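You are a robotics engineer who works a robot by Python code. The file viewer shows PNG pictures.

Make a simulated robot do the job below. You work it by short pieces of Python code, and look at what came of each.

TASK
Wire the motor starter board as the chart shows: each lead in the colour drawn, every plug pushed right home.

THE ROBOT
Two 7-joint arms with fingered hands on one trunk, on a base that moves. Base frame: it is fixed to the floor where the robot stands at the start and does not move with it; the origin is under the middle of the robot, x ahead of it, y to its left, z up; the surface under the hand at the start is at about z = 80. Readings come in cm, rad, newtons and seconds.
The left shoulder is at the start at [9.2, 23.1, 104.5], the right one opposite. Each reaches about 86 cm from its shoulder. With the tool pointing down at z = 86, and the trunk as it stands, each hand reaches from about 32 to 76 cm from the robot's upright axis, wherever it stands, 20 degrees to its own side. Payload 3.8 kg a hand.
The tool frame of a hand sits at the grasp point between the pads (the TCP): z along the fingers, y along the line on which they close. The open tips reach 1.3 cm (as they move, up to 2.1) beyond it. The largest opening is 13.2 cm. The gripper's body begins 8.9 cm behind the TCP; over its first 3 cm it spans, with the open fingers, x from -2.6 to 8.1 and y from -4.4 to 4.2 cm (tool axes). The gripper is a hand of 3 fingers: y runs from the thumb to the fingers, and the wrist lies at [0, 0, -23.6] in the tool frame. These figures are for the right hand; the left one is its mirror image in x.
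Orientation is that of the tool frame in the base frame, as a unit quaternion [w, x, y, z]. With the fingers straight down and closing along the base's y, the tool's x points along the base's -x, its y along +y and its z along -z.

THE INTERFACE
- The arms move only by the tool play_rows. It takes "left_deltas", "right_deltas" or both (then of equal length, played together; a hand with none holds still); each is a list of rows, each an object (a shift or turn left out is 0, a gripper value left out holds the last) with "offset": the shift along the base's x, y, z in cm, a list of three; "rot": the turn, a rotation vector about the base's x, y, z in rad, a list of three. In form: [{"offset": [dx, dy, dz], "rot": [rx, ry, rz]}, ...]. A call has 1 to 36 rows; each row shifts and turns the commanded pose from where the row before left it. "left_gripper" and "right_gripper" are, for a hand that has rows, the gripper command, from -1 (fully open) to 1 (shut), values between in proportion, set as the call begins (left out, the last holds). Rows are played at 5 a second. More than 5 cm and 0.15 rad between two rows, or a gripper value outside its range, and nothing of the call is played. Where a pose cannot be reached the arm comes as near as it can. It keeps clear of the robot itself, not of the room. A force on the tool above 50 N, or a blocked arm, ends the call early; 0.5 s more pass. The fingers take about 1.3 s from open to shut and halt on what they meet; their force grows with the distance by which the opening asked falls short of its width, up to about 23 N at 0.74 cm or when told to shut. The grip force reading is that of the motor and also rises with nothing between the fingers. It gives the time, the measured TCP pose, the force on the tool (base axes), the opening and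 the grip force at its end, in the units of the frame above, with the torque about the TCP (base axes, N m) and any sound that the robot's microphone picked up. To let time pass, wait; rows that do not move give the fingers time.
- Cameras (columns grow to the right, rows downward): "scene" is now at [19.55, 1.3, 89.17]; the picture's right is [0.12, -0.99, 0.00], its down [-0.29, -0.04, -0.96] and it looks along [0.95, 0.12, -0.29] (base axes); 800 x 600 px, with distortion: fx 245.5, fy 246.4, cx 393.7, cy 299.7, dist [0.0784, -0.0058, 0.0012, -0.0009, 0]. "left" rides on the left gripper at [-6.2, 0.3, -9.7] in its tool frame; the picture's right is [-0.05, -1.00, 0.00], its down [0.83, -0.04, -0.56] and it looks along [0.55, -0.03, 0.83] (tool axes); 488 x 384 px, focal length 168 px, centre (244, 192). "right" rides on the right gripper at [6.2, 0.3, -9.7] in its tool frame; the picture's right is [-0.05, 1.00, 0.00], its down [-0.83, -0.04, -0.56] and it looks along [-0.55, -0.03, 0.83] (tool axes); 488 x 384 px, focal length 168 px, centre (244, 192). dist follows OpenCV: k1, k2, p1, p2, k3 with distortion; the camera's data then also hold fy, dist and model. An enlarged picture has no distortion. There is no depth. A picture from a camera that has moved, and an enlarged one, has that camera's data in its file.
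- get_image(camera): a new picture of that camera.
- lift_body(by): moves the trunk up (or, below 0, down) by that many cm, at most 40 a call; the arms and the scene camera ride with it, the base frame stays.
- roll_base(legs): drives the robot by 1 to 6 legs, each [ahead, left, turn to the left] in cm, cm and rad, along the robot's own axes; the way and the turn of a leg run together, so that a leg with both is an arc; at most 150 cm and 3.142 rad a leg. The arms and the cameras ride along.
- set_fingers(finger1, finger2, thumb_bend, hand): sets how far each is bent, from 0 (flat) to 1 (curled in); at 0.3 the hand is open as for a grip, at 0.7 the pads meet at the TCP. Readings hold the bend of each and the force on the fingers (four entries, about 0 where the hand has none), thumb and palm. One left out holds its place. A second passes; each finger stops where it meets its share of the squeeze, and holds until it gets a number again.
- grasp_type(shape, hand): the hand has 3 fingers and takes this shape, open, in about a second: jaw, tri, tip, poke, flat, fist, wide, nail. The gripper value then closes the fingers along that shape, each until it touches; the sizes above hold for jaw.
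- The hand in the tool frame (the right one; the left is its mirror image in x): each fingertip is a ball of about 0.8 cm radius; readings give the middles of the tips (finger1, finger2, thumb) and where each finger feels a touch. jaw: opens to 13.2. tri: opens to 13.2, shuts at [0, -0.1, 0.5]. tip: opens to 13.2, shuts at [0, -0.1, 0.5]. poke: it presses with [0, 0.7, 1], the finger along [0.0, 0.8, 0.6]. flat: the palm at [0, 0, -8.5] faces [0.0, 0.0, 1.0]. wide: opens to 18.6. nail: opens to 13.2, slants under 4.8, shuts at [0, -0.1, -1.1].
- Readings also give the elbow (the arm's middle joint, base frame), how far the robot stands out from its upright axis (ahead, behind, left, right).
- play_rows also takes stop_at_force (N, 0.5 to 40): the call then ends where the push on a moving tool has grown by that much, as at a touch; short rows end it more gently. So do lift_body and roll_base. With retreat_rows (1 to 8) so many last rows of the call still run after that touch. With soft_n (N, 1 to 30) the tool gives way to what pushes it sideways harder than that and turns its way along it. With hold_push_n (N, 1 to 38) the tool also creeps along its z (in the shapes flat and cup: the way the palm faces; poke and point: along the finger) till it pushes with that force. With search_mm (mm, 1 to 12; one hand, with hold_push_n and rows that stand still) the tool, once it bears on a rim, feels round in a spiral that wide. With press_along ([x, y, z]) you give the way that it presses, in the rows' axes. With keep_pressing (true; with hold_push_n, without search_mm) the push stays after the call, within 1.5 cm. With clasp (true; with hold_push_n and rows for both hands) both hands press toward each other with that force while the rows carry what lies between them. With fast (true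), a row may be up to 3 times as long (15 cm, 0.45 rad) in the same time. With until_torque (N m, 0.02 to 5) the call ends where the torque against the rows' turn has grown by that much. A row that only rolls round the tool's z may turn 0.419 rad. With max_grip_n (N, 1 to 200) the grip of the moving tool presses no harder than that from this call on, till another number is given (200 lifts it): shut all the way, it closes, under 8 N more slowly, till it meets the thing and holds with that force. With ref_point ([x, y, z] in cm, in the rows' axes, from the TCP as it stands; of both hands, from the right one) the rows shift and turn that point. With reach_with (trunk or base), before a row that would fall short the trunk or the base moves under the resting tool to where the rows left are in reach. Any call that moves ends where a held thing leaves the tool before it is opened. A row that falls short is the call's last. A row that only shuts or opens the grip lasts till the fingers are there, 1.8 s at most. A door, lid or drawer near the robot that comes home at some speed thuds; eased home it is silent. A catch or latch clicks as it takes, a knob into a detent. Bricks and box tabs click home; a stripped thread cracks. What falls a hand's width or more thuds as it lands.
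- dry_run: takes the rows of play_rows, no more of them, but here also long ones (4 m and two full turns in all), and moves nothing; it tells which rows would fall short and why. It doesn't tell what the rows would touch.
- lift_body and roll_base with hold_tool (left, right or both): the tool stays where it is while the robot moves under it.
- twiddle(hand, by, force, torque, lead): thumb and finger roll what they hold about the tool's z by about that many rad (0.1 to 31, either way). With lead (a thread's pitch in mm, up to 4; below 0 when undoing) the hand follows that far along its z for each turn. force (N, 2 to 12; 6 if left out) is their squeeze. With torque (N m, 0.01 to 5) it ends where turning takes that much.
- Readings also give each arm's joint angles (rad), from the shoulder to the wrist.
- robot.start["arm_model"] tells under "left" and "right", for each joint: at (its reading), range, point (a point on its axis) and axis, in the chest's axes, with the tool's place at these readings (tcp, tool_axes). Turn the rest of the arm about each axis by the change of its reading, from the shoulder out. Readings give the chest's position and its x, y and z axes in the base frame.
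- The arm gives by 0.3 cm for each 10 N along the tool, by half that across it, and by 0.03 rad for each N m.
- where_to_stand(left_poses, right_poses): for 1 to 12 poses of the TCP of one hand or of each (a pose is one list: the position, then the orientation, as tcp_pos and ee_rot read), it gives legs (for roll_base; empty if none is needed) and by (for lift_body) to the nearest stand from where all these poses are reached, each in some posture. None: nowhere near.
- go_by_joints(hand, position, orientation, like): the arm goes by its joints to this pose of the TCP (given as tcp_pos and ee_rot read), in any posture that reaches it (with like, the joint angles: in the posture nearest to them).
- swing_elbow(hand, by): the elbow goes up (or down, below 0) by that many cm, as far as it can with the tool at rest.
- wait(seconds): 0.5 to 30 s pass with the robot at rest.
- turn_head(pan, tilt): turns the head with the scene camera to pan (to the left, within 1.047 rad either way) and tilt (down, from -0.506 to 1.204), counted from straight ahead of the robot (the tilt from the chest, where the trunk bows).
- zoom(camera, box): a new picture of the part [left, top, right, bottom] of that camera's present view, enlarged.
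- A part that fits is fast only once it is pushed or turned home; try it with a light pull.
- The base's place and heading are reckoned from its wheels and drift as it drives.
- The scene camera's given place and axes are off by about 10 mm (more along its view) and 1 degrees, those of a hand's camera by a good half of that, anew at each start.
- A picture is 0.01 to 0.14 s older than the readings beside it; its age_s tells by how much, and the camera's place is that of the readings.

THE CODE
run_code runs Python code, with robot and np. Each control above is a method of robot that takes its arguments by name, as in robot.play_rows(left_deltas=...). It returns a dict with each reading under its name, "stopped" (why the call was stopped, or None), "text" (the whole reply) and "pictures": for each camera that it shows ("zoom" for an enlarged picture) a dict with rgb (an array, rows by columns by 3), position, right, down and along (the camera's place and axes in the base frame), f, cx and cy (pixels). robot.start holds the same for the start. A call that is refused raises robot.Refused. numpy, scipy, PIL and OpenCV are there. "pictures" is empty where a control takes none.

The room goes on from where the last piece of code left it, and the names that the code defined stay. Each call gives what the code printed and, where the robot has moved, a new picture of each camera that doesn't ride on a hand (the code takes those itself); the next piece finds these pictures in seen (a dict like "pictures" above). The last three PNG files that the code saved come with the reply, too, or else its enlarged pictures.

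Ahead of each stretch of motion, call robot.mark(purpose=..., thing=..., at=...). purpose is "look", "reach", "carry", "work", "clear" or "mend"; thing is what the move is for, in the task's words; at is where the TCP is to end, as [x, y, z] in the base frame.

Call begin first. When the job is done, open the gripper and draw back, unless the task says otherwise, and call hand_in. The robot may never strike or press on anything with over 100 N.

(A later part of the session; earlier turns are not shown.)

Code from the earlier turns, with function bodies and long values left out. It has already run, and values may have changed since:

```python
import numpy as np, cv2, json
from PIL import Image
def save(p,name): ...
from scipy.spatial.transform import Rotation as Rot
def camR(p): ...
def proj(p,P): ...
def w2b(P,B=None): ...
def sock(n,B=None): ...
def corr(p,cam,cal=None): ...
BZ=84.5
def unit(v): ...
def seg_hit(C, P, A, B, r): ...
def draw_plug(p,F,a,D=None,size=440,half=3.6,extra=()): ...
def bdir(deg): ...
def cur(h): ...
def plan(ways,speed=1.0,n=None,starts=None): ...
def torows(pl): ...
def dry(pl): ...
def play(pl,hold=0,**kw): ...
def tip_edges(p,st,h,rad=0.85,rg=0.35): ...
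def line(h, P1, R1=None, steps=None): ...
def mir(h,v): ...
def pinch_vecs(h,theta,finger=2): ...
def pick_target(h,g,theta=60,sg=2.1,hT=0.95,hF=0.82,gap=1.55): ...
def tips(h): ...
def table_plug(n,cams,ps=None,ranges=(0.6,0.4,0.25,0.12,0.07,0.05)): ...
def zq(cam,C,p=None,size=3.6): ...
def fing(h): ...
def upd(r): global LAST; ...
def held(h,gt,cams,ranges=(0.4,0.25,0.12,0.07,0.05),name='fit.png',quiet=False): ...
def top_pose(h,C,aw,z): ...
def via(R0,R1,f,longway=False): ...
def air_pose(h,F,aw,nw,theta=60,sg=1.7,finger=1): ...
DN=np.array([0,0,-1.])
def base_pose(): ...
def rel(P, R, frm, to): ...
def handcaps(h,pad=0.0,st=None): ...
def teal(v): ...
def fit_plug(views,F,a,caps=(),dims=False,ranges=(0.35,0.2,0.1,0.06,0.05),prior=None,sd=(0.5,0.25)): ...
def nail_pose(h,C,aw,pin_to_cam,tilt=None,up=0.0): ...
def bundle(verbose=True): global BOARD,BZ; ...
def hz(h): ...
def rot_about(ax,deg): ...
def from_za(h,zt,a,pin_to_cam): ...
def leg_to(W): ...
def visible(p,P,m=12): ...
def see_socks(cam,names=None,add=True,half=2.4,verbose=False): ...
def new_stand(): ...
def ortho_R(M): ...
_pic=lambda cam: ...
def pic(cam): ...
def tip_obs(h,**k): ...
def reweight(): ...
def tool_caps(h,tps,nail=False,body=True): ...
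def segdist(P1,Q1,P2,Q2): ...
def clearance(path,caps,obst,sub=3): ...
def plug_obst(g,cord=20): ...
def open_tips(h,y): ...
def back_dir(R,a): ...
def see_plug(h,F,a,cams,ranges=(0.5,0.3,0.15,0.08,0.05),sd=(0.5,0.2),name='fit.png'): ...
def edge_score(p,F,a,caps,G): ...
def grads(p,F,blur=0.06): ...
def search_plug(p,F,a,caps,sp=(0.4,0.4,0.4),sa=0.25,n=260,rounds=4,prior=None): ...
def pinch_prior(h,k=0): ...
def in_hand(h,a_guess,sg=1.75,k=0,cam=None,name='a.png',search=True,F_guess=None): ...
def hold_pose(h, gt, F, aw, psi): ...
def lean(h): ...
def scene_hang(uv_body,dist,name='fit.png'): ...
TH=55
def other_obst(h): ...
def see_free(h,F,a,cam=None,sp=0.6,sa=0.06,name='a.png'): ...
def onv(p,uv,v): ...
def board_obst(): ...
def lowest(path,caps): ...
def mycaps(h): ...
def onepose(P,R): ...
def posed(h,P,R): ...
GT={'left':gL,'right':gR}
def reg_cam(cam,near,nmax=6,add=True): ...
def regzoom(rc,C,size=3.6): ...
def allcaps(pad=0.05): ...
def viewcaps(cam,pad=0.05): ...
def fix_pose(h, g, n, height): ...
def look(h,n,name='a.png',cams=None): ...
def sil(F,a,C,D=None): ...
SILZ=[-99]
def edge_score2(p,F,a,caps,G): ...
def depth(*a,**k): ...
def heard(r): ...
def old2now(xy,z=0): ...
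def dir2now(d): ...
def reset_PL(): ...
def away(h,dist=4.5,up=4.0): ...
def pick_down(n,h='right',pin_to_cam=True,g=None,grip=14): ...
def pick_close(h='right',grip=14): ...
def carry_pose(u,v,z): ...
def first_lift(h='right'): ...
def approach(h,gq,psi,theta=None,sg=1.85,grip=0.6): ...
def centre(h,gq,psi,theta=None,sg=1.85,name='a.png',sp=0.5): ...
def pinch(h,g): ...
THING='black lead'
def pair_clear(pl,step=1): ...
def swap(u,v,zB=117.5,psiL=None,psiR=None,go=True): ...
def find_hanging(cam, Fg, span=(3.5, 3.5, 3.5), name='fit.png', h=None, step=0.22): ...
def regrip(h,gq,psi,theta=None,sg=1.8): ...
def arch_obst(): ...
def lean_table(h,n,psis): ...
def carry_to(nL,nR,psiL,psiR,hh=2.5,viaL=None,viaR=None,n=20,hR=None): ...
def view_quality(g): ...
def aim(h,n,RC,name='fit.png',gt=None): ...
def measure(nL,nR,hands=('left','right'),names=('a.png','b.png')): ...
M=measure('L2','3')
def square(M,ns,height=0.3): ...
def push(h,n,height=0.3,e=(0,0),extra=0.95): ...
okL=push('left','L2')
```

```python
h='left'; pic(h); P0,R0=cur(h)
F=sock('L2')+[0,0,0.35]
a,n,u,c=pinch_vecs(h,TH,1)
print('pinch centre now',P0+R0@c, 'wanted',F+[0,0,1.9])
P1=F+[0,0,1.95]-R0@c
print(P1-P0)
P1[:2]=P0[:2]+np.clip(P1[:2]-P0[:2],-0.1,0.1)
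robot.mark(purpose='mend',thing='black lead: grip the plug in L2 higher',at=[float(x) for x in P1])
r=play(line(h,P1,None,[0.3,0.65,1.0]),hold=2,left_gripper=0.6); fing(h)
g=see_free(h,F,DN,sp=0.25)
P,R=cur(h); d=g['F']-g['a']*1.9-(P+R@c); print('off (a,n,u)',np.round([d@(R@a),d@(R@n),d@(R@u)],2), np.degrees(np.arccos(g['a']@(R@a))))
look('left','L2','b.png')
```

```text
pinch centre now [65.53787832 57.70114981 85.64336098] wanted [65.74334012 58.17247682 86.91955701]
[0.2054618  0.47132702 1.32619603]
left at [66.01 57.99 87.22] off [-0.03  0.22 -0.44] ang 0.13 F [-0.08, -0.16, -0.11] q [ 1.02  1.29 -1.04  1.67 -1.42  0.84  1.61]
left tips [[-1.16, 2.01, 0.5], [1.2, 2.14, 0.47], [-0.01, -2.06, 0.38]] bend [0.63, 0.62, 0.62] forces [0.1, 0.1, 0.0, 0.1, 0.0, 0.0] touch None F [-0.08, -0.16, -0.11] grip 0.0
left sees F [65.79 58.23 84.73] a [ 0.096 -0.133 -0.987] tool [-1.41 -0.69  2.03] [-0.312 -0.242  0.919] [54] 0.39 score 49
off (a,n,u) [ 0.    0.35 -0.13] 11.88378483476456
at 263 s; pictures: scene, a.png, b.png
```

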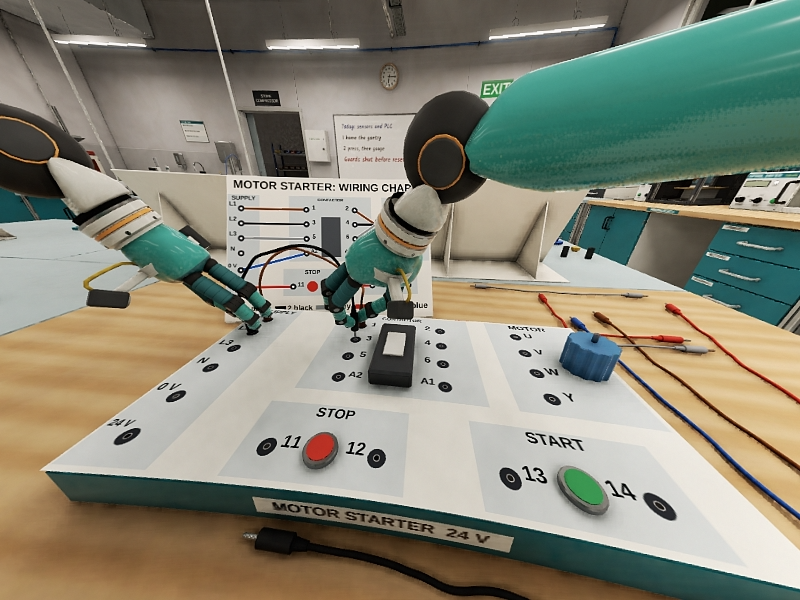

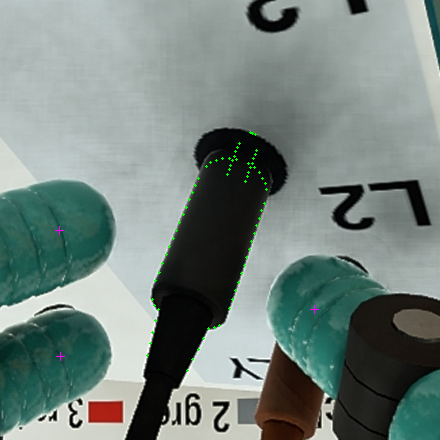

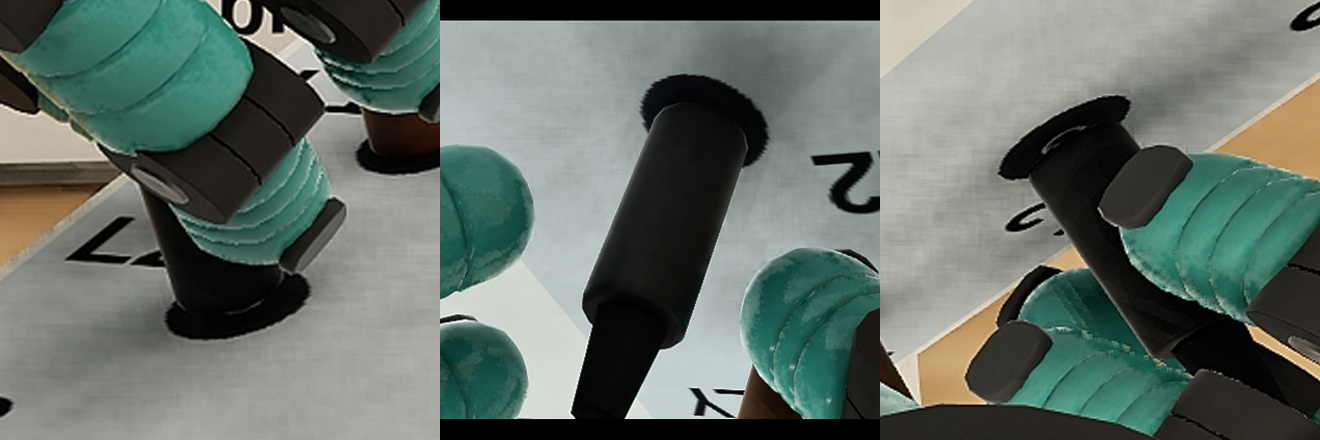

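```python
RC={'scene':reg_cam('scene',['L2','3'],4),'left':reg_cam('left',['L2'],4),'right':reg_cam('right',['3'],4)}
g=depth('left','L2',RC,'a.png',z0=0.35)
h='left'; P,R=cur(h)
p0=corr(RC[h]['p'],h); p1=corr(RC[h]['p'],h,RC[h]['cal']); Mx=camR(p1).T@camR(p0)
def to_hand(h,RC,X):
    p0=corr(RC[h]['p'],h); p1=corr(RC[h]['p'],h,RC[h]['cal']); Mx=camR(p1).T@camR(p0)
    return Mx.T@(X-p1['position'])+p0['position']
Fh=to_hand(h,RC,g['F']); print(Fh,g['F'],g['a'])
d=Fh-g['a']*1.9-(P+R@c); print('off (a,n,u)',np.round([d@(R@a),d@(R@n),d@(R@u)],2), np.degrees(np.arccos(g['a']@(R@a))), 'hand a',R@a)
```

```text
reg scene ['3', 'L3', '5', 'N'] dx [ 0.01 -0.01  0.02] [-0.03  0.05  0.03] e 0.001
 reg left ['L2', 'L3', '3', '5'] dx [-0.19  0.22  0.28] [ 0.08  0.1  -0.05] e 0.004
 reg right ['3', '5', 'L2', 'L3'] dx [-0.21  0.06  0.03] [0.07 0.06 0.12] e 0.004
L2 face height -0.16 fit -0.16 off [-0.01  0.02] tilt 1.9 ['scene', 'left', 'right'] [17, 48, 30]
[65.55514758 58.51104848 84.41279898] [65.73512374 58.18998779 84.5046869 ] [ 0.01051571 -0.03077204 -0.99947111]
off (a,n,u) [ 0.3   0.45 -0.09] 5.137048607750491 hand a [ 0.0174806   0.05857525 -0.99812994]
at 263 s; pictures: a.png
```

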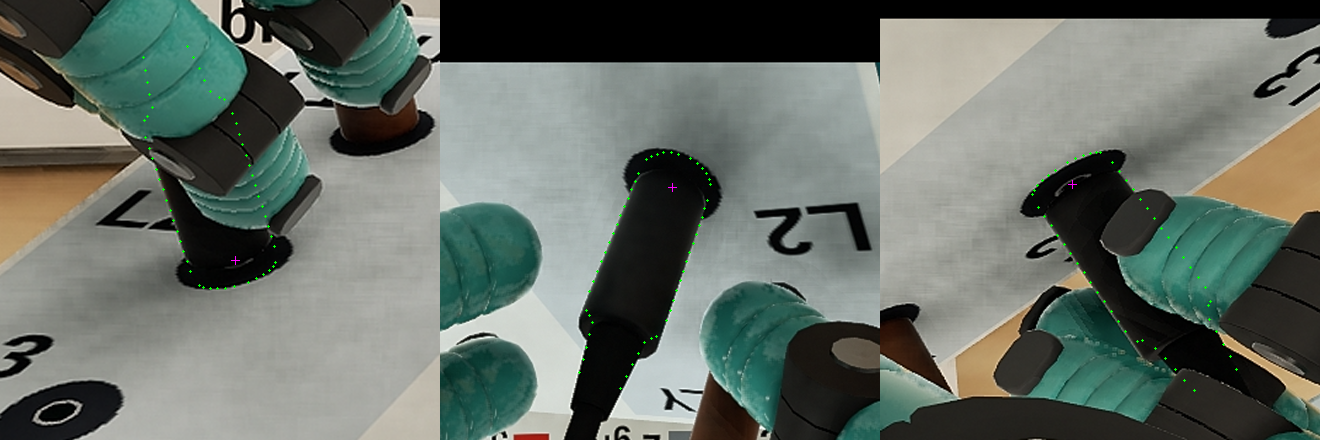

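```python
h='left'; P,R=cur(h)
Fq=np.array([Fh[0],Fh[1]-0.03,84.92])
Pg,Rg=air_pose(h,Fq,DN,R@n,theta=TH,sg=1.9); print(Pg-P)
print(clearance(onepose(Pg,Rg),tool_caps(h,open_tips(h,2.1)),board_obst()))
robot.mark(purpose='mend',thing='black lead: grip the plug in L2 higher',at=[float(x) for x in Pg])
r=play(line(h,Pg,Rg,[0.5,1.0]),hold=1)
r=upd(robot.set_fingers(finger1=0.76,thumb_bend=0.715,hand=h)); fing(h)
look('left','L2','b.png')
```

```text
[-0.06924462  0.41450093  0.2220539 ]
(1.84, {'row': np.float64(0.0), 'cap': 10, 'ob': 30})
left at [65.79 58.49 87.45] off [-0.18  0.   -0.06] ang 0.14 F [0.6, 0.1, 0.0] q [ 0.98  1.3  -1.01  1.65 -1.32  0.83  1.52]
left tips [[-1.2, 1.26, 0.33], [1.2, 2.14, 0.47], [-0.01, -0.78, 0.34]] bend [0.69, 0.62, 0.7] forces [13.0, 0.0, 0.0, 0.0, 15.4, 0.0] touch [[-0.78, 0.91, 0.37], None, [-0.24, -0.2, 0.5]] F [0.13, 0.75, 0.23] grip 14.5
at 265 s; pictures: scene, b.png
```

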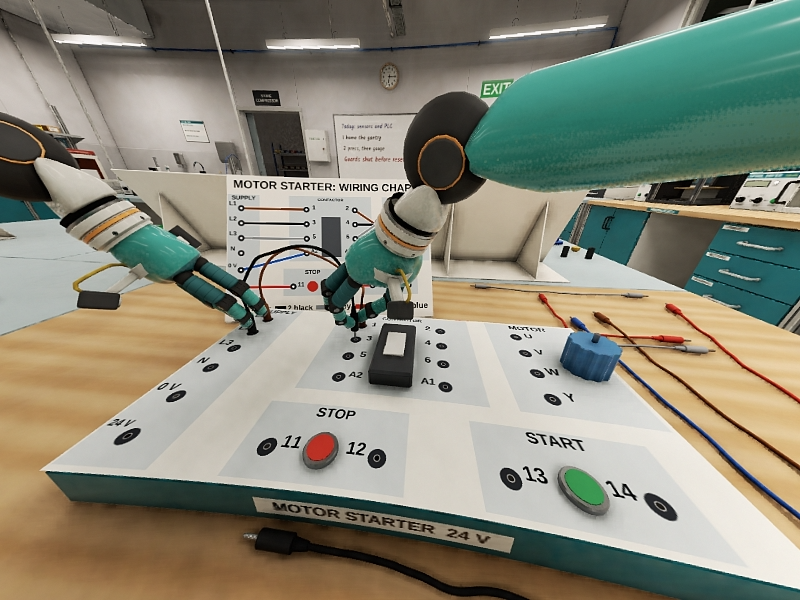

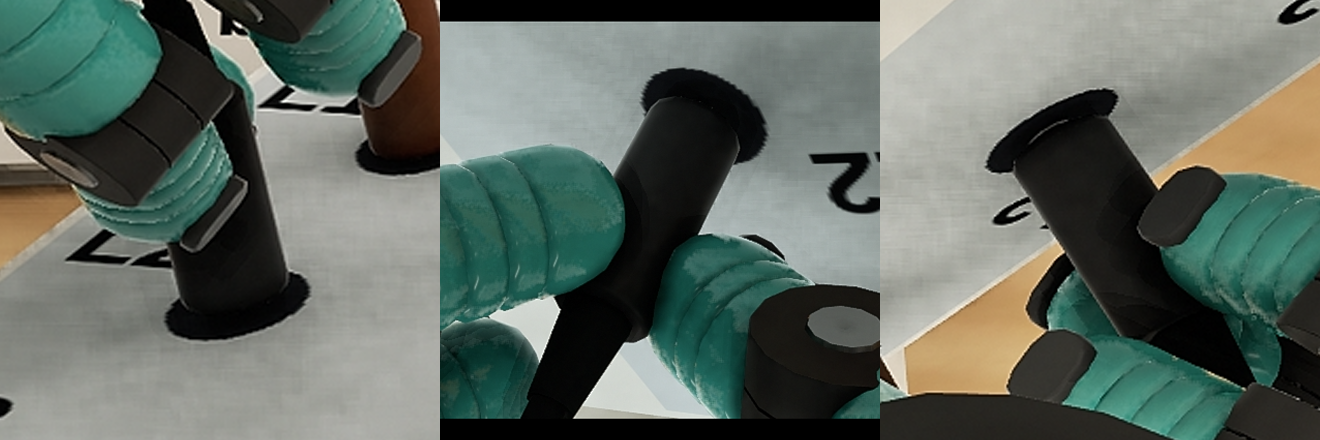

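```python
h='left'; pic(h); P,R=cur(h); T=tips(h); cc=T[2]+(T[0]-T[2])*0.53
print('pinch centre',cc,'hole(hand frame)',Fh,'d',(Fh-cc)[:2])
tt=[P+R@np.array(t) for t in LAST['left_touch'] if t is not None]; print(tt, np.mean(tt,0))
RC={'scene':reg_cam('scene',['L2','3'],4),'left':reg_cam('left',['L2'],4),'right':reg_cam('right',['3'],4)}
print('hole',to_hand(h,RC,sock('L2')))
V=[]
for cam,rc in RC.items():
    Z=regzoom(rc,sock('L2')+[0,0,1.9]); Z['caps']=viewcaps(cam,0.05 if cam==h else 0.15); V.append(Z)
g=fit_plug(V,sock('L2')+[0,0,0.35],DN,ranges=(0.4,0.25,0.12,0.07,0.05),sd=(0.1,0.2)); print(g['F']-sock('L2'),g['a'],g['n'])
Image.fromarray(np.hstack([draw_plug(p,g['F'],g['a'],extra=[sock('L2')],half=3.4) for p in V])).save('a.png')
```

```text
pinch centre [65.26812293 58.55496794 86.94040624] hole(hand frame) [65.55514758 58.51104848 84.41279898] d [ 0.28702466 -0.04391946]
[array([64.79561968, 58.16048266, 87.0518067 ]), array([65.91320512, 58.64893844, 86.82155961])] [65.3544124  58.40471055 86.93668315]
 reg scene ['L2', '3', 'L3', '5'] dx [ 0.01 -0.01  0.01] [-0.01  0.05  0.03] e 0.001
 reg left ['L2', 'L3', '3', '5'] dx [-0.13  0.28  0.34] [0.08 0.15 0.05] e 0.003
 reg right ['3', '5', 'L2', 'L3'] dx [-0.06  0.16  0.08] [ 0.05  0.13 -0.03] e 0.003
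hole [65.44825817 58.47718235 84.56086689]
[-0.01281856 -0.02682773  0.18775252] [ 0.02419386  0.03323703 -0.99915462] [36, 42, 40]
at 265 s; pictures: a.png
```

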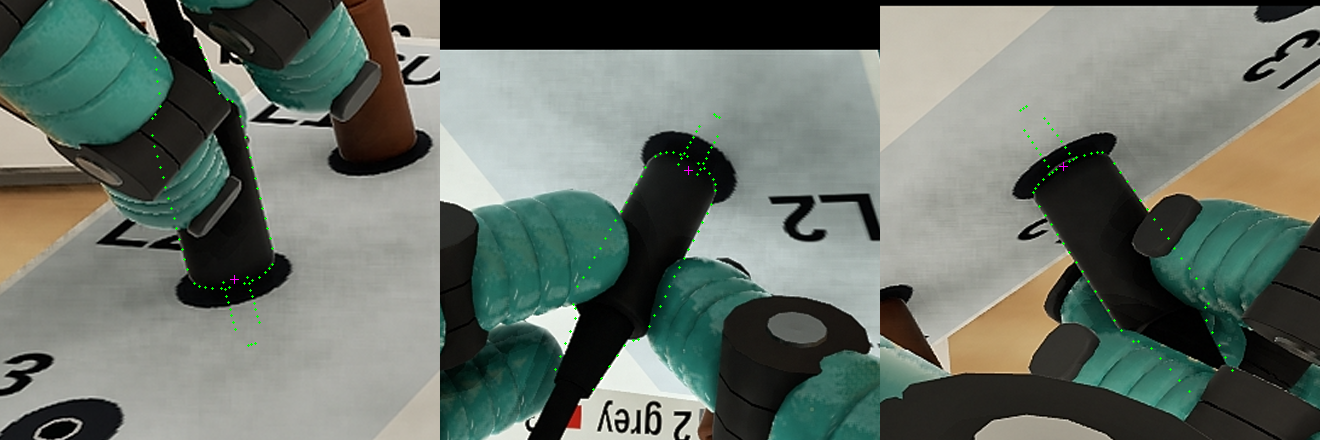

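```python
h='left'; z0=cur(h)[0][2]
robot.mark(purpose='work',thing='black lead: plug into L2',at=[float(x) for x in cur(h)[0]-[0,0,0.5]])
r=upd(robot.play_rows(left_deltas=[{'offset':[0.05,0.03,-0.15]}]+[{'offset':[0,0,-0.17]}]*5+[{}],stop_at_force=15)); pic(h)
print('down',z0-cur(h)[0][2],r['stopped'],heard(r)); fing(h); look(h,'L2','a.png')
M=measure('L2','3',hands=('right',))
```

```text
down 0.19931374245304312 None []
left tips [[-1.22, 1.41, 0.33], [1.2, 2.14, 0.47], [-0.03, -0.48, 0.27]] bend [0.68, 0.62, 0.72] forces [15.9, 0.0, 0.0, 0.0, 18.4, 0.0] touch [[-0.85, 1.11, 0.26], None, [-0.18, 0.06, 0.49]] F [1.1, 5.0, 10.9] grip 17.2
 reg scene ['L2', '3', 'L3', '5'] dx [ 0.   -0.02  0.02] [-0.02  0.06  0.03] e 0.001
 reg left ['L2', 'L3', '3', '5'] dx [-0.13  0.13  0.38] [ 0.13  0.12 -0.  ] e 0.004
 reg right ['3', '5', 'L2', 'L3'] dx [-0.18  0.05 -0.05] [0.07 0.17 0.06] e 0.003
right 3 tip-hole [0.02 0.06 0.28] tilt 0.7 [0.011 0.007] ['scene', 'left', 'right'] [(29, 0.004), (29, 0.011), (28, 0.003)] True tool [ 1.43 -0.59  1.95] [ 0.492 -0.262  0.831]
at 267 s; pictures: scene, a.png, b.png
```

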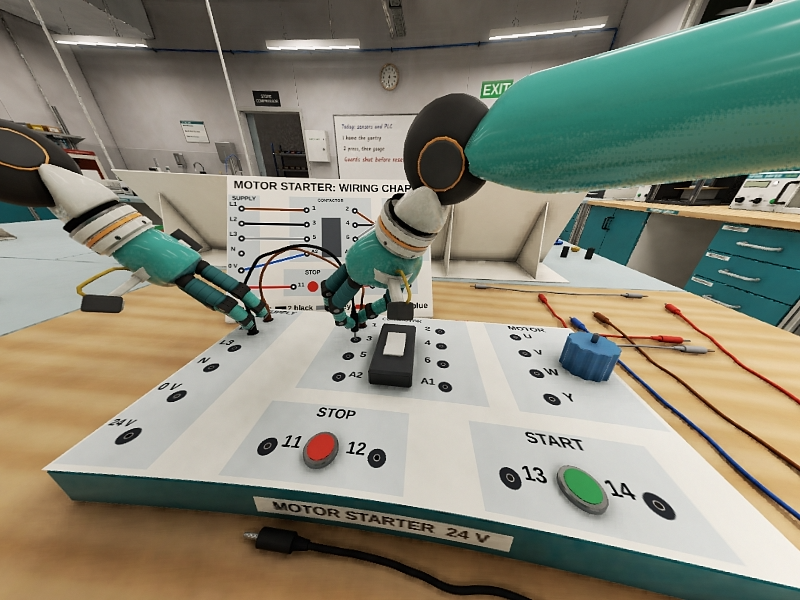

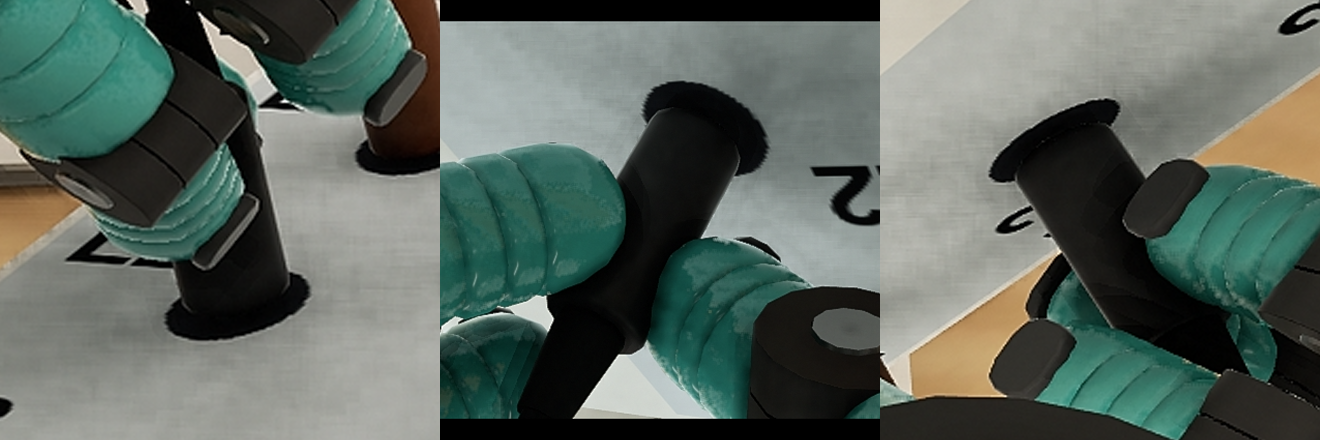

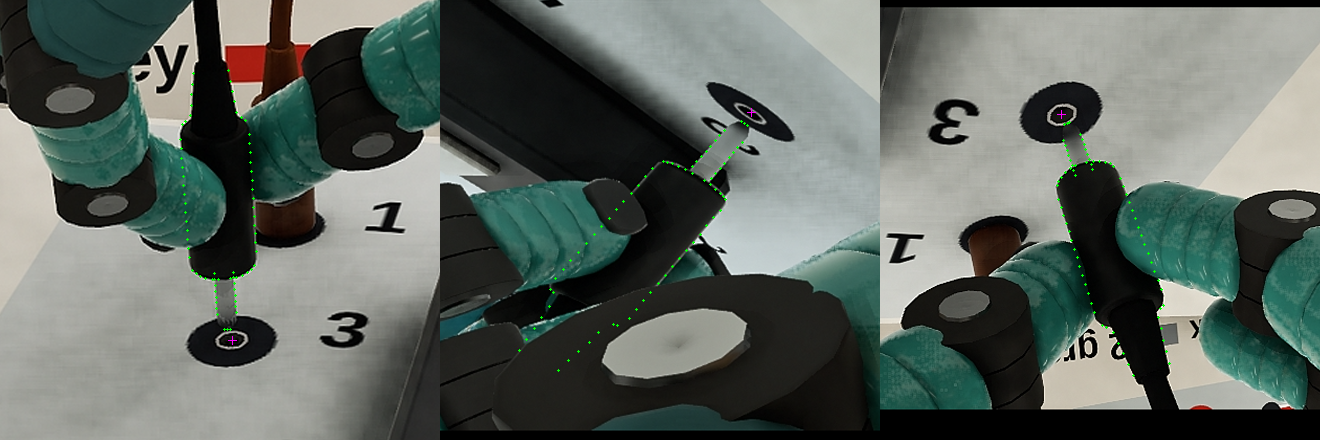

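```python
h='left'; z0=cur(h)[0][2]
r=upd(robot.play_rows(left_deltas=[{'offset':[0.03,0.12,-0.10]}]*4+[{}]*2,stop_at_force=8)); pic(h)
print('down',z0-cur(h)[0][2],r['stopped'],heard(r)); fing(h); look(h,'L2','a.png')
```

```text
down 0.46710365605041204 stopped in row 6 (left hand): the force on the tool changed by as much as was asked; the commanded pose now lies on the row's line, as far along as the tool got ['heard: snap']
left tips [[-1.15, 0.76, 0.25], [1.2, 2.14, 0.47], [-0.01, -1.04, 0.49]] bend [0.71, 0.62, 0.7] forces [8.2, 0.1, 0.1, 0.0, 7.2, 0.0] touch [[-0.71, 0.52, 0.97], None, [-0.19, -0.58, 0.84]] F [-3.83, -0.29, 8.37] grip 8.1
at 269 s; pictures: scene, a.png
```

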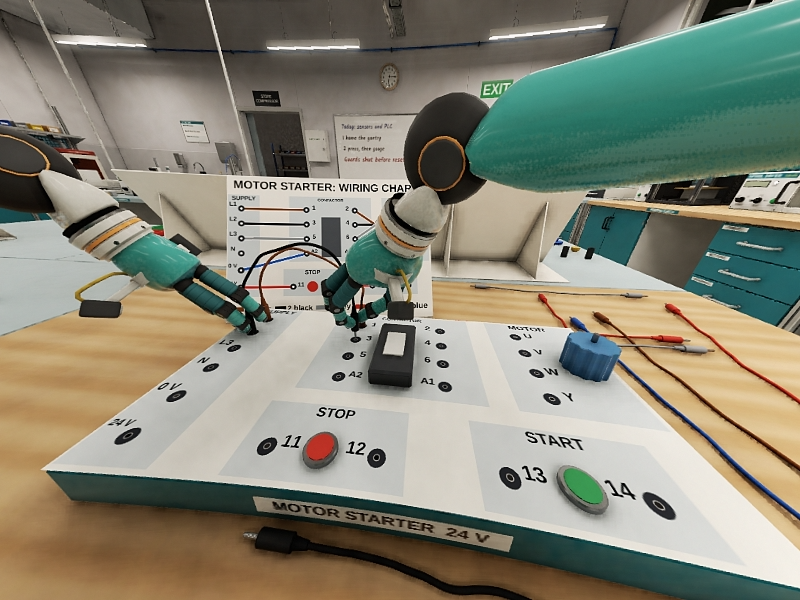

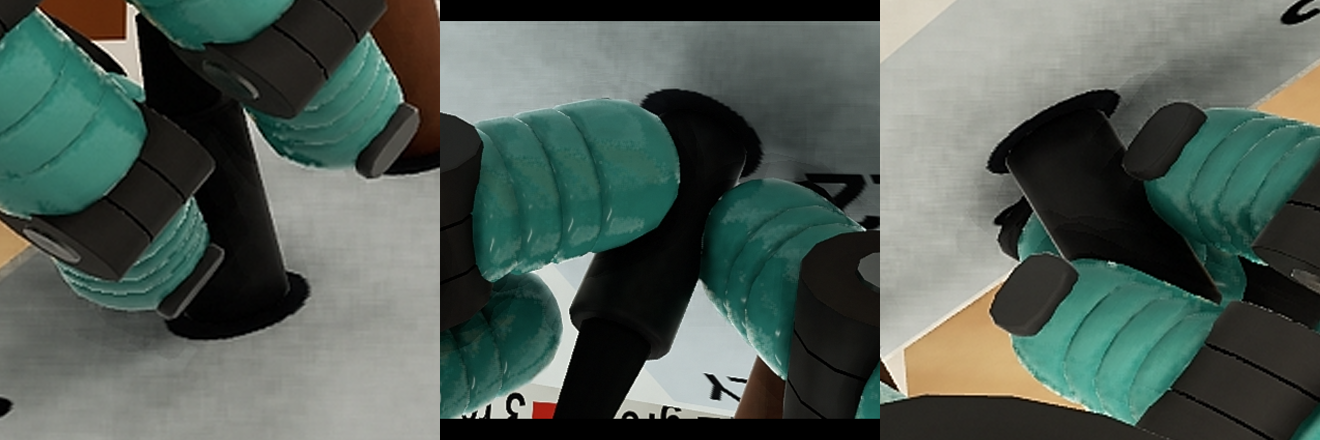

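```python
robot.mark(purpose='work',thing='black lead: light pull on the plug in L2',at=[float(x) for x in cur('left')[0]+[0,0,0.1]])
r=upd(robot.play_rows(left_deltas=[{'offset':[-0.05,-0.1,0.27]}]*3+[{}]*2)); pic('left'); fing('left')
def enter(h,n,height=0.3,e=(0,0)):
    pic(h); z0=cur(h)[0][2]; robot.mark(purpose='work',thing=f'{THING}: plug into {n}',at=[float(x) for x in cur(h)[0]-[0,0,height+1.4]])
    k=h+'_deltas'; d1=height+0.6
    r=upd(robot.play_rows(**{k:[{'offset':[-float(e[0]),-float(e[1]),-0.05]}]+[{'offset':[0,0,-(d1-0.05)/5]}]*5+[{}]},stop_at_force=4.5)); pic(h)
    print(h,n,'entry: down',round(z0-cur(h)[0][2],2),'F',r[h+'_ft_force'],r['stopped']); ZENT[h]=z0
    return not r['stopped']
ZENT={}
ok=enter('right','3',0.28,M['right']['err'][:2]*0.7)
if ok:
    r=upd(robot.set_fingers(finger1=0.76,thumb_bend=0.705,hand='right')); fing('right')
look('right','3','a.png')
```

```text
left tips [[-1.16, 0.66, 0.2], [1.2, 2.14, 0.47], [0.07, -0.94, 0.16]] bend [0.72, 0.62, 0.67] forces [7.3, 0.0, 0.0, 0.0, 5.9, 0.0] touch [[-0.67, 0.34, 1.01], None, [0.03, -0.27, 0.49]] F [-2.78, 2.71, -4.76] grip 6.5
right 3 entry: down 0.91 F [0.3, 0.4, 3.2] None
right tips [[1.17, 1.12, 0.39], [-1.15, 2.09, 0.57], [0.0, -0.81, 0.44]] bend [0.69, 0.62, 0.7] forces [13.9, 0.0, 0.0, 0.1, 15.2, 0.0] touch [[0.79, 0.87, 0.38], None, [0.32, -0.35, 0.47]] F [0.0, -0.78, 2.69] grip 14.4
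at 273 s; pictures: scene, a.png
```

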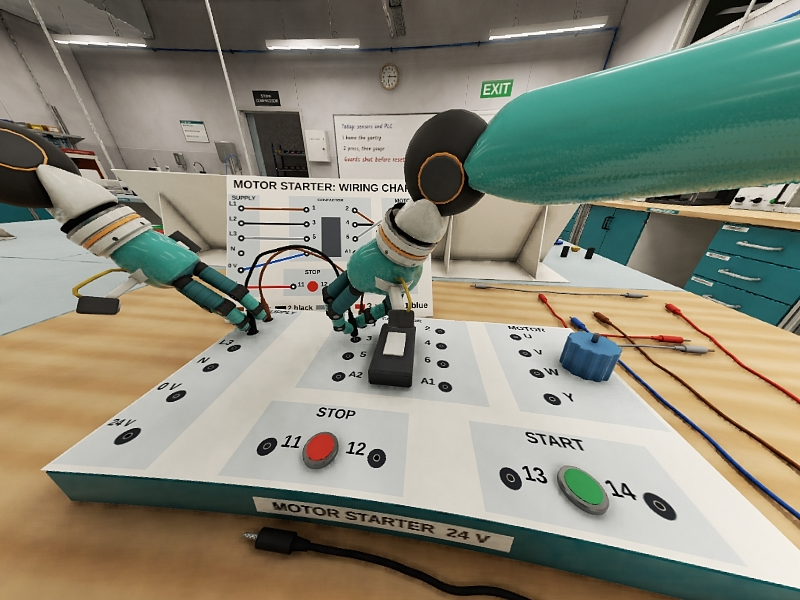

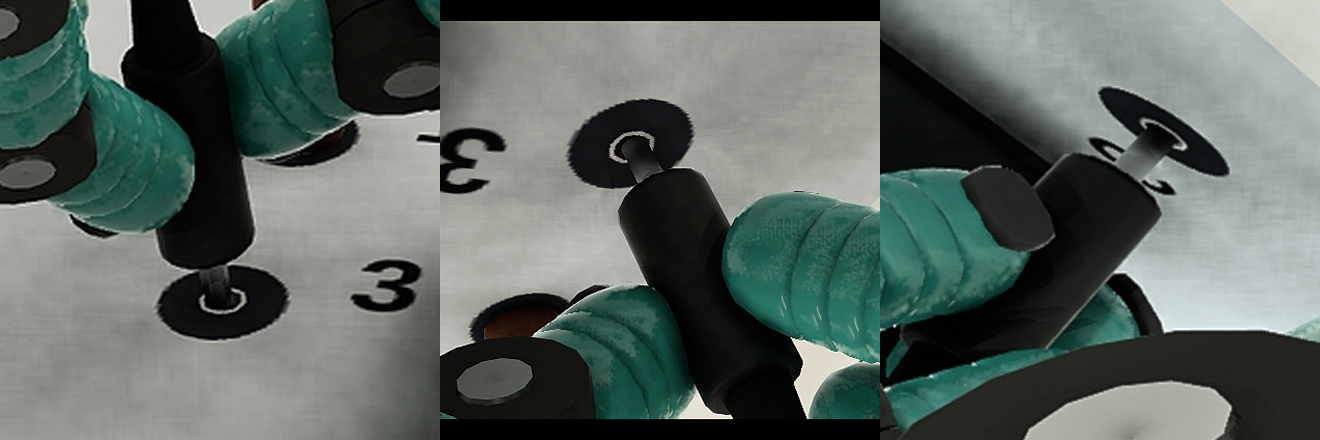

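```python
def home(h,n,psi,pre=(0,0,0),dz=1.65,lat=0.38):
    pic(h); z0=cur(h)[0][2]; k=h+'_deltas'; L=bdir(psi)*lat/9
    rows=([{'offset':[float(x)/2 for x in pre]}]*2 if np.linalg.norm(pre)>0.02 else [])+[{'offset':[float(L[0]),float(L[1]),-dz/9]}]*9+[{}]
    r=upd(robot.play_rows(**{k:rows},stop_at_force=13)); pic(h); s=heard(r)
    print(h,n,'push: down',round(z0-cur(h)[0][2],2),r['stopped'],s); fing(h)
    return any('snap' in x for x in s)
P,R=cur('right'); pre=R@np.array([0.02,-0.36,0.05]); pre[2]=-0.1; print(pre)
psiR=np.degrees(np.arctan2(-R[:,2]@bdir(90),-R[:,2]@bdir(0))); print(psiR)
ok=home('right','3',psiR,pre,dz=1.5); look('right','3','a.png')
```

```text
[ 0.13005466 -0.30759189 -0.1       ]
-55.64690044091729
right 3 push: down 0.61 stopped in row 11 (right hand): the force on the tool changed by as much as was asked; the commanded pose now lies on the row's line, as far along as the tool got []
right tips [[1.18, 1.38, 0.39], [-1.15, 2.09, 0.57], [-0.03, -0.54, 0.4]] bend [0.67, 0.62, 0.71] forces [14.2, 0.0, 0.0, 0.1, 14.4, 0.0] touch [[0.81, 0.95, 0.36], None, [0.16, -0.02, 0.36]] F [-0.5, -0.3, 3.1] grip 14.0
at 275 s; pictures: scene, a.png
```

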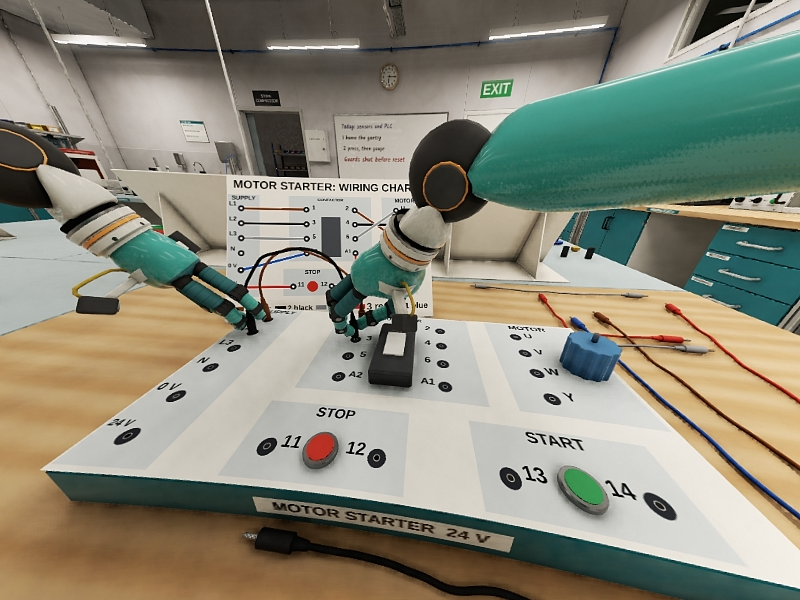

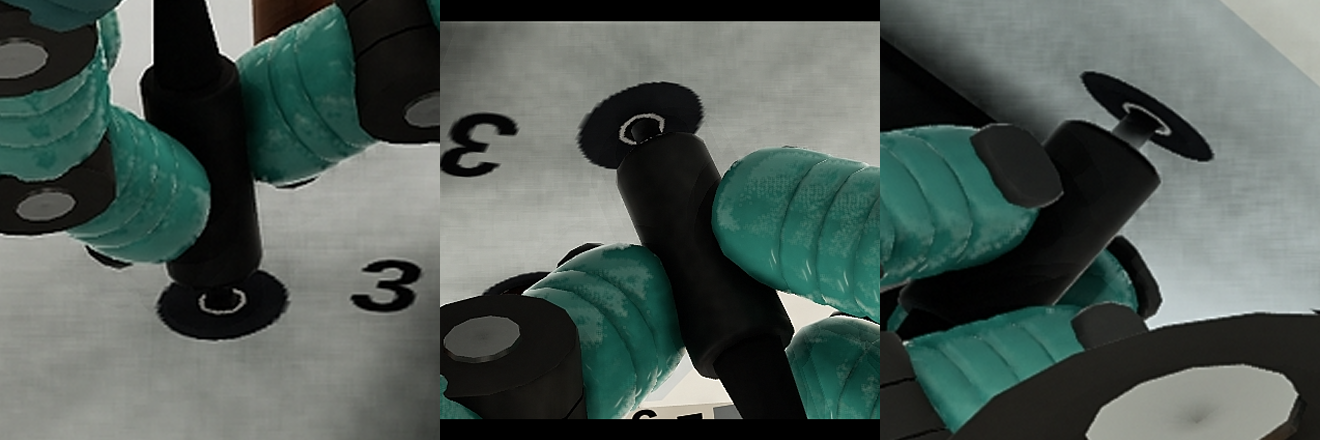

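```python
def seated(h,n,z0,others=None,name='a.png',a0=DN):
    o_='left' if h=='right' else 'right'
    RC={'scene':reg_cam('scene',[n],4),h:reg_cam(h,[n],4),o_:reg_cam(o_,[others or n],4)}; V=[]
    for cam,rc in RC.items():
        pc=corr(rc['p'],cam,rc['cal']); uv=proj(pc,sock(n))[0]; H,W=pc['rgb'].shape[:2]
        if rc['n']<2 or not(8<uv[0]<W-8 and 8<uv[1]<H-8): continue
        Z=regzoom(rc,sock(n)+[0,0,z0+1.3]); Z['caps']=viewcaps(cam,0.05 if cam==h else 0.15); V.append(Z)
    SILZ[0]=BZ
    try:
        g=fit_plug(V,sock(n)+[0,0,z0],a0,ranges=(0.4,0.25,0.12,0.07,0.05),sd=(0.15,0.2))
        Image.fromarray(np.hstack([draw_plug(p,g['F'],g['a'],extra=[sock(n)],half=3.4) for p in V])).save(name)
    finally: SILZ[0]=-99
    g['RC']=RC; T=tips(h); cc=T[2]+(T[0]-T[2])*0.53; Fh=to_hand(h,RC,g['F']); d=cc-Fh; s=-d@g['a']
    print(n,'face-hole',(g['F']-sock(n)).round(2),'a',g['a'].round(3),'tilt',round(np.degrees(np.arccos(-g['a'][2])),1),g['n'],'s',round(s,2),'pinch off axis',(d+s*g['a']).round(2))
    return g
g=seated('right','3',0.6,'L2'); print(cur('right'))
```

```text
reg scene ['3', '5', 'A2', '4'] dx [ 0.01 -0.02  0.02] [-0.04  0.05  0.04] e 0.002
 reg right ['3', '5', 'A2', 'L2'] dx [-0.12  0.19  0.01] [ 0.02  0.09 -0.01] e 0.003
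 reg left ['L3', 'N', '3', '5'] dx [-0.11  0.34  0.42] [0.1  0.05 0.05] e 0.003
3 face-hole [-0.03  0.06  0.59] a [ 0.047 -0.048 -0.998] tilt 3.9 [33, 51, 28] s 1.62 pinch off axis [-0.06 -0.06 -0.  ]
(array([62.77527702, 41.70290674, 87.25342986]), array([[-0.84473006, -0.35177594,  0.40334205],
       [-0.18220148,  0.89764459,  0.40129391],
       [-0.50322335,  0.26549551, -0.82236147]]))
at 275 s; pictures: a.png
```

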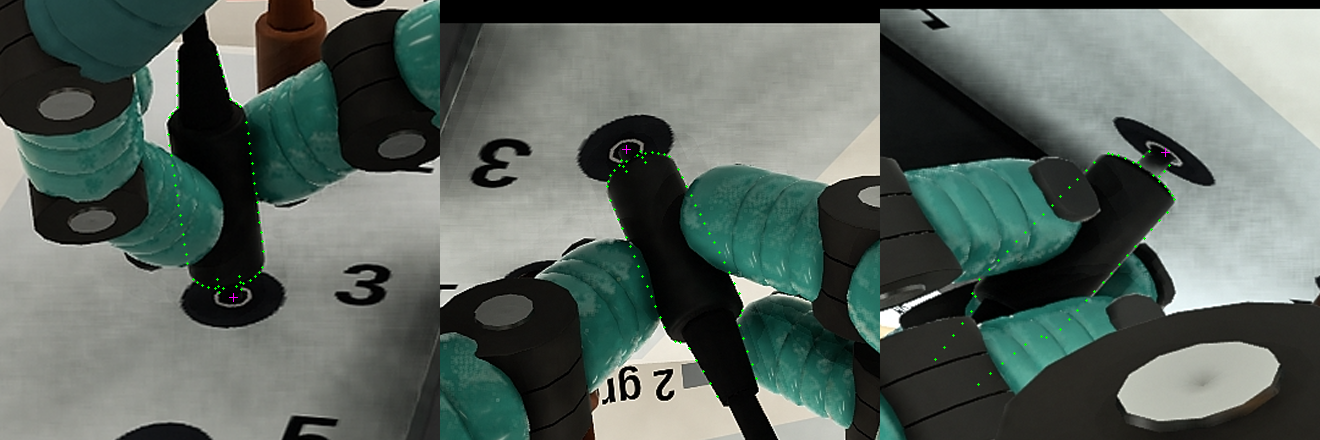

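```python
h='right'; P,R=cur(h); a,n,u,c=pinch_vecs(h,TH,1); print(c)
Fh=to_hand(h,g['RC'],sock('3')+[0,0,0.59])
Pg,Rg=air_pose(h,Fh,DN,R@n,theta=TH,sg=2.55); print(Pg-P, np.degrees((Rot.from_matrix(Rg)*Rot.from_matrix(R).inv()).magnitude()))
print(clearance(onepose(Pg,Rg),tool_caps(h,open_tips(h,2.1)),board_obst()))
wl=away('left'); pl=plan({'left':wl,'right':[(Pg,Rg)]},n=6)
print(clearance(pl['left'],tool_caps('left',open_tips('left',2.3)),board_obst()), clearance(pl['left'],tool_caps('left',open_tips('left',2.3)),arch_obst()), dry(pl))
print(pl['left'][0][:,2]-cur('left')[0][2], pl['right'][0][:,2]-P[2]); fing('left'); print(tips('left')[:,2]-BZ)
```

```text
[0.636  0.0241 0.4889]
[0.0301838  0.25065298 1.11234868] 4.668773189396416
(1.12, {'row': np.float64(0.0), 'cap': 11, 'ob': 2})
(2.46, {'row': np.float64(0.0), 'cap': 10, 'ob': 30}) (3.63, {'row': np.float64(0.0), 'cap': 5, 'ob': 0}) every row is in reach
[-1.42108547e-14  4.66048479e-01  1.38453417e+00  2.40994587e+00
  3.21184520e+00  3.73730456e+00  4.00000000e+00] [0.         0.1061908  0.31857241 0.59466851 0.85350859 1.02606865
 1.11234868]
left tips [[-1.16, 0.08, -0.17], [1.2, 2.14, 0.47], [-0.01, -0.64, -0.04]] bend [0.75, 0.62, 0.68] forces [0.0, 0.0, 0.1, 0.1, 4.7, 0.0] touch [None, None, [-0.26, -0.17, 0.04]] F [0.4, 2.5, -1.7] grip 1.6
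[1.7784133  3.03481396 1.94685294]
at 275 s; pictures: scene
```

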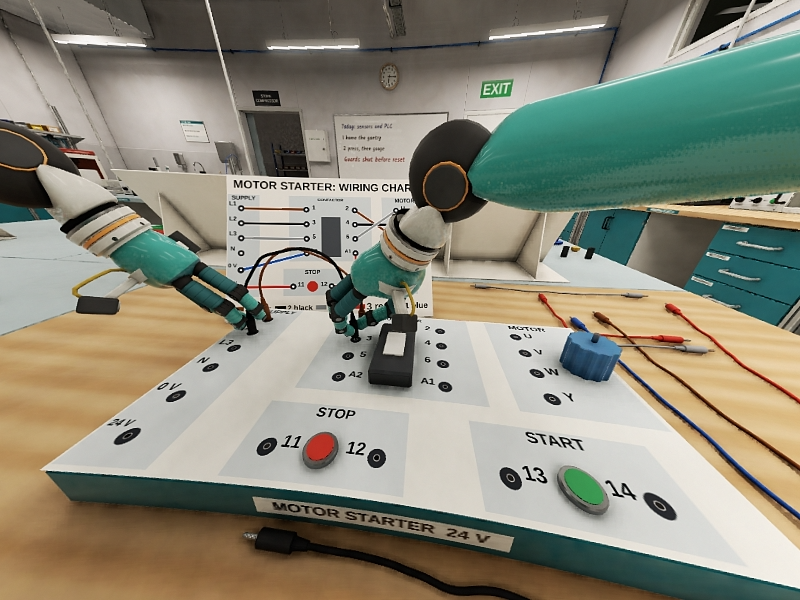

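```python
robot.mark(purpose='mend',thing='black lead: take the plug in socket 3 by its shoulder',at=[float(x) for x in Pg])
r=play(pl,hold=1,left_gripper=0.58,right_gripper=0.6)
g=seated('right','3',0.59,'L2','b.png')
P,R=cur('right'); Fh=to_hand('right',g['RC'],g['F']); d=Fh-g['a']*2.55-(P+R@c); print('off (a,n,u)',np.round([d@(R@a),d@(R@n),d@(R@u)],2))
look('left','L2','a.png')
```

```text
left at [62.27 61.82 90.75] off [ 0.11 -0.03 -0.06] ang 0.35 F [0.6, 0.1, 0.6] q [ 0.91  1.48 -0.95  1.81 -1.23  0.83  1.5 ]
right at [62.71 41.88 88.13] off [-0.1  -0.07 -0.24] ang 0.21 F [-0.1, 0.3, 0.8] q [ 1.41  0.53 -1.28  1.52  1.2  -0.88 -0.71]
 reg scene ['3', '5', 'A2', '4'] dx [ 0.01 -0.01  0.01] [-0.01  0.04  0.04] e 0.001
 reg right ['3', '5', 'A2', 'L2'] dx [ 0.05  0.2  -0.02] [0.02 0.14 0.  ] e 0.002
 reg left ['L2', 'L3', 'N', '5'] dx [-0.13  0.22  0.26] [0.11 0.08 0.03] e 0.005
3 face-hole [-0.02  0.03  0.57] a [ 0.031 -0.014 -0.999] tilt 2.0 [57, 56, 0] s 2.52 pinch off axis [ 0.06 -0.09  0.  ]
off (a,n,u) [-0.08 -0.02  0.11]
at 277 s; pictures: scene, b.png, a.png
```

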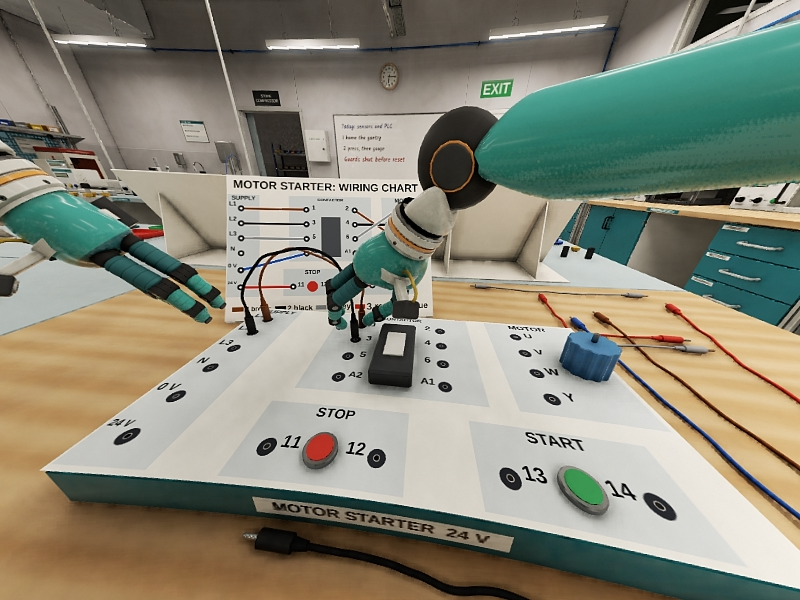

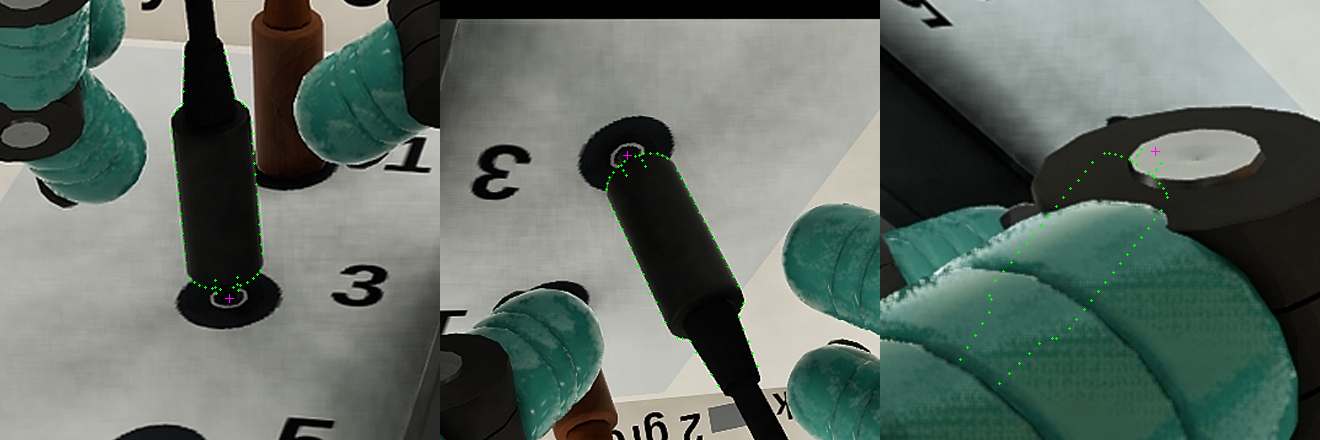

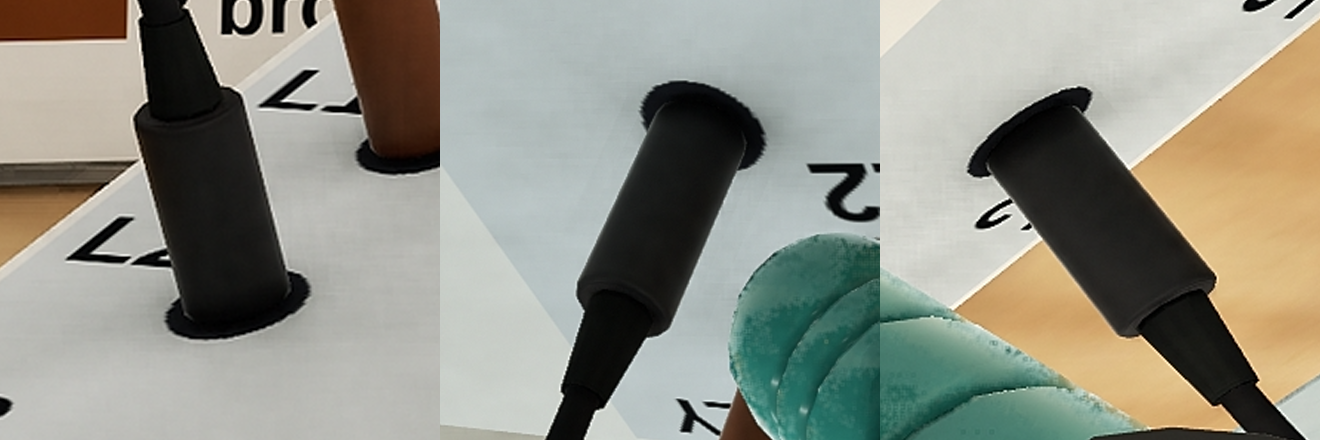

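```python
h='right'
robot.mark(purpose='work',thing='black lead: plug into 3',at=[float(x) for x in cur(h)[0]-[0,0,0.65]])
r=upd(robot.set_fingers(finger1=0.75,thumb_bend=0.70,hand=h)); fing(h); pic(h); P0=cur(h)[0]
L=bdir(-55)*0.035
for k in range(4):
    r=upd(robot.play_rows(right_deltas=[{'offset':[float(L[0]),float(L[1]),-0.15]}]*(4 if k==0 else 2),stop_at_force=14)); pic(h)
    print((cur(h)[0]-P0).round(2),r['right_ft_force'],r['stopped'],heard(r),r['right_fingertips'],r['right_finger forces'])
    if r['stopped'] or heard(r): break
g=seated('right','3',0.2,'L2','b.png')
```

```text
right tips [[1.23, 1.1, 0.32], [-1.24, 2.3, 0.6], [0.04, -0.9, 0.5]] bend [0.69, 0.62, 0.7] forces [12.4, 0.0, 0.0, 0.0, 12.9, 0.0] touch [[0.83, 0.71, 0.34], None, [0.37, -0.44, 0.61]] F [0.11, -0.48, 0.41] grip 12.7
[-0.04 -0.16 -0.24] [0.9, -2.2, 5.5] None [] [[1.18, 1.35, 0.41], [-1.24, 2.3, 0.6], [-0.05, -0.65, 0.27]] [12.7, 0.1, 0.0, 0.1, 14.2, 0.0]
[-0.08 -0.09 -0.31] [0.6, -1.4, 9.0] None [] [[1.18, 1.35, 0.41], [-1.24, 2.3, 0.6], [0.03, -0.56, 0.26]] [13.2, 0.1, 0.0, 0.0, 15.3, 0.1]
[-0.12 -0.13 -0.37] [1.3, -1.8, 11.5] None [] [[1.14, 1.45, 0.5], [-1.24, 2.3, 0.6], [0.03, -0.56, 0.26]] [13.0, 0.0, 0.0, 0.1, 16.9, 0.1]
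[-0.56 -0.1  -1.3 ] [-1.6, -0.7, 4.2] None [] [[1.15, 0.28, 0.01], [-1.24, 2.3, 0.6], [-0.03, -1.27, 0.62]] [0.9, 0.0, 0.1, 0.1, 5.0, 0.0]
 reg scene ['5', 'A2', '4', '6'] dx [ 0.01 -0.02  0.02] [-0.03  0.05  0.03] e 0.002
 reg right ['5', 'A2', 'L2', 'L3'] dx [-0.02  0.27  0.09] [0.04 0.21 0.01] e 0.002
 reg left ['L2', 'L3', 'N', '5'] dx [-0.2   0.19  0.49] [0.1  0.15 0.06] e 0.005
3 face-hole [-0.02  0.09  0.25] a [ 0.036  0.021 -0.999] tilt 2.4 [0, 20, 0] s 1.55 pinch off axis [-0.29 -0.62 -0.02]
at 282 s; pictures: scene, b.png
```

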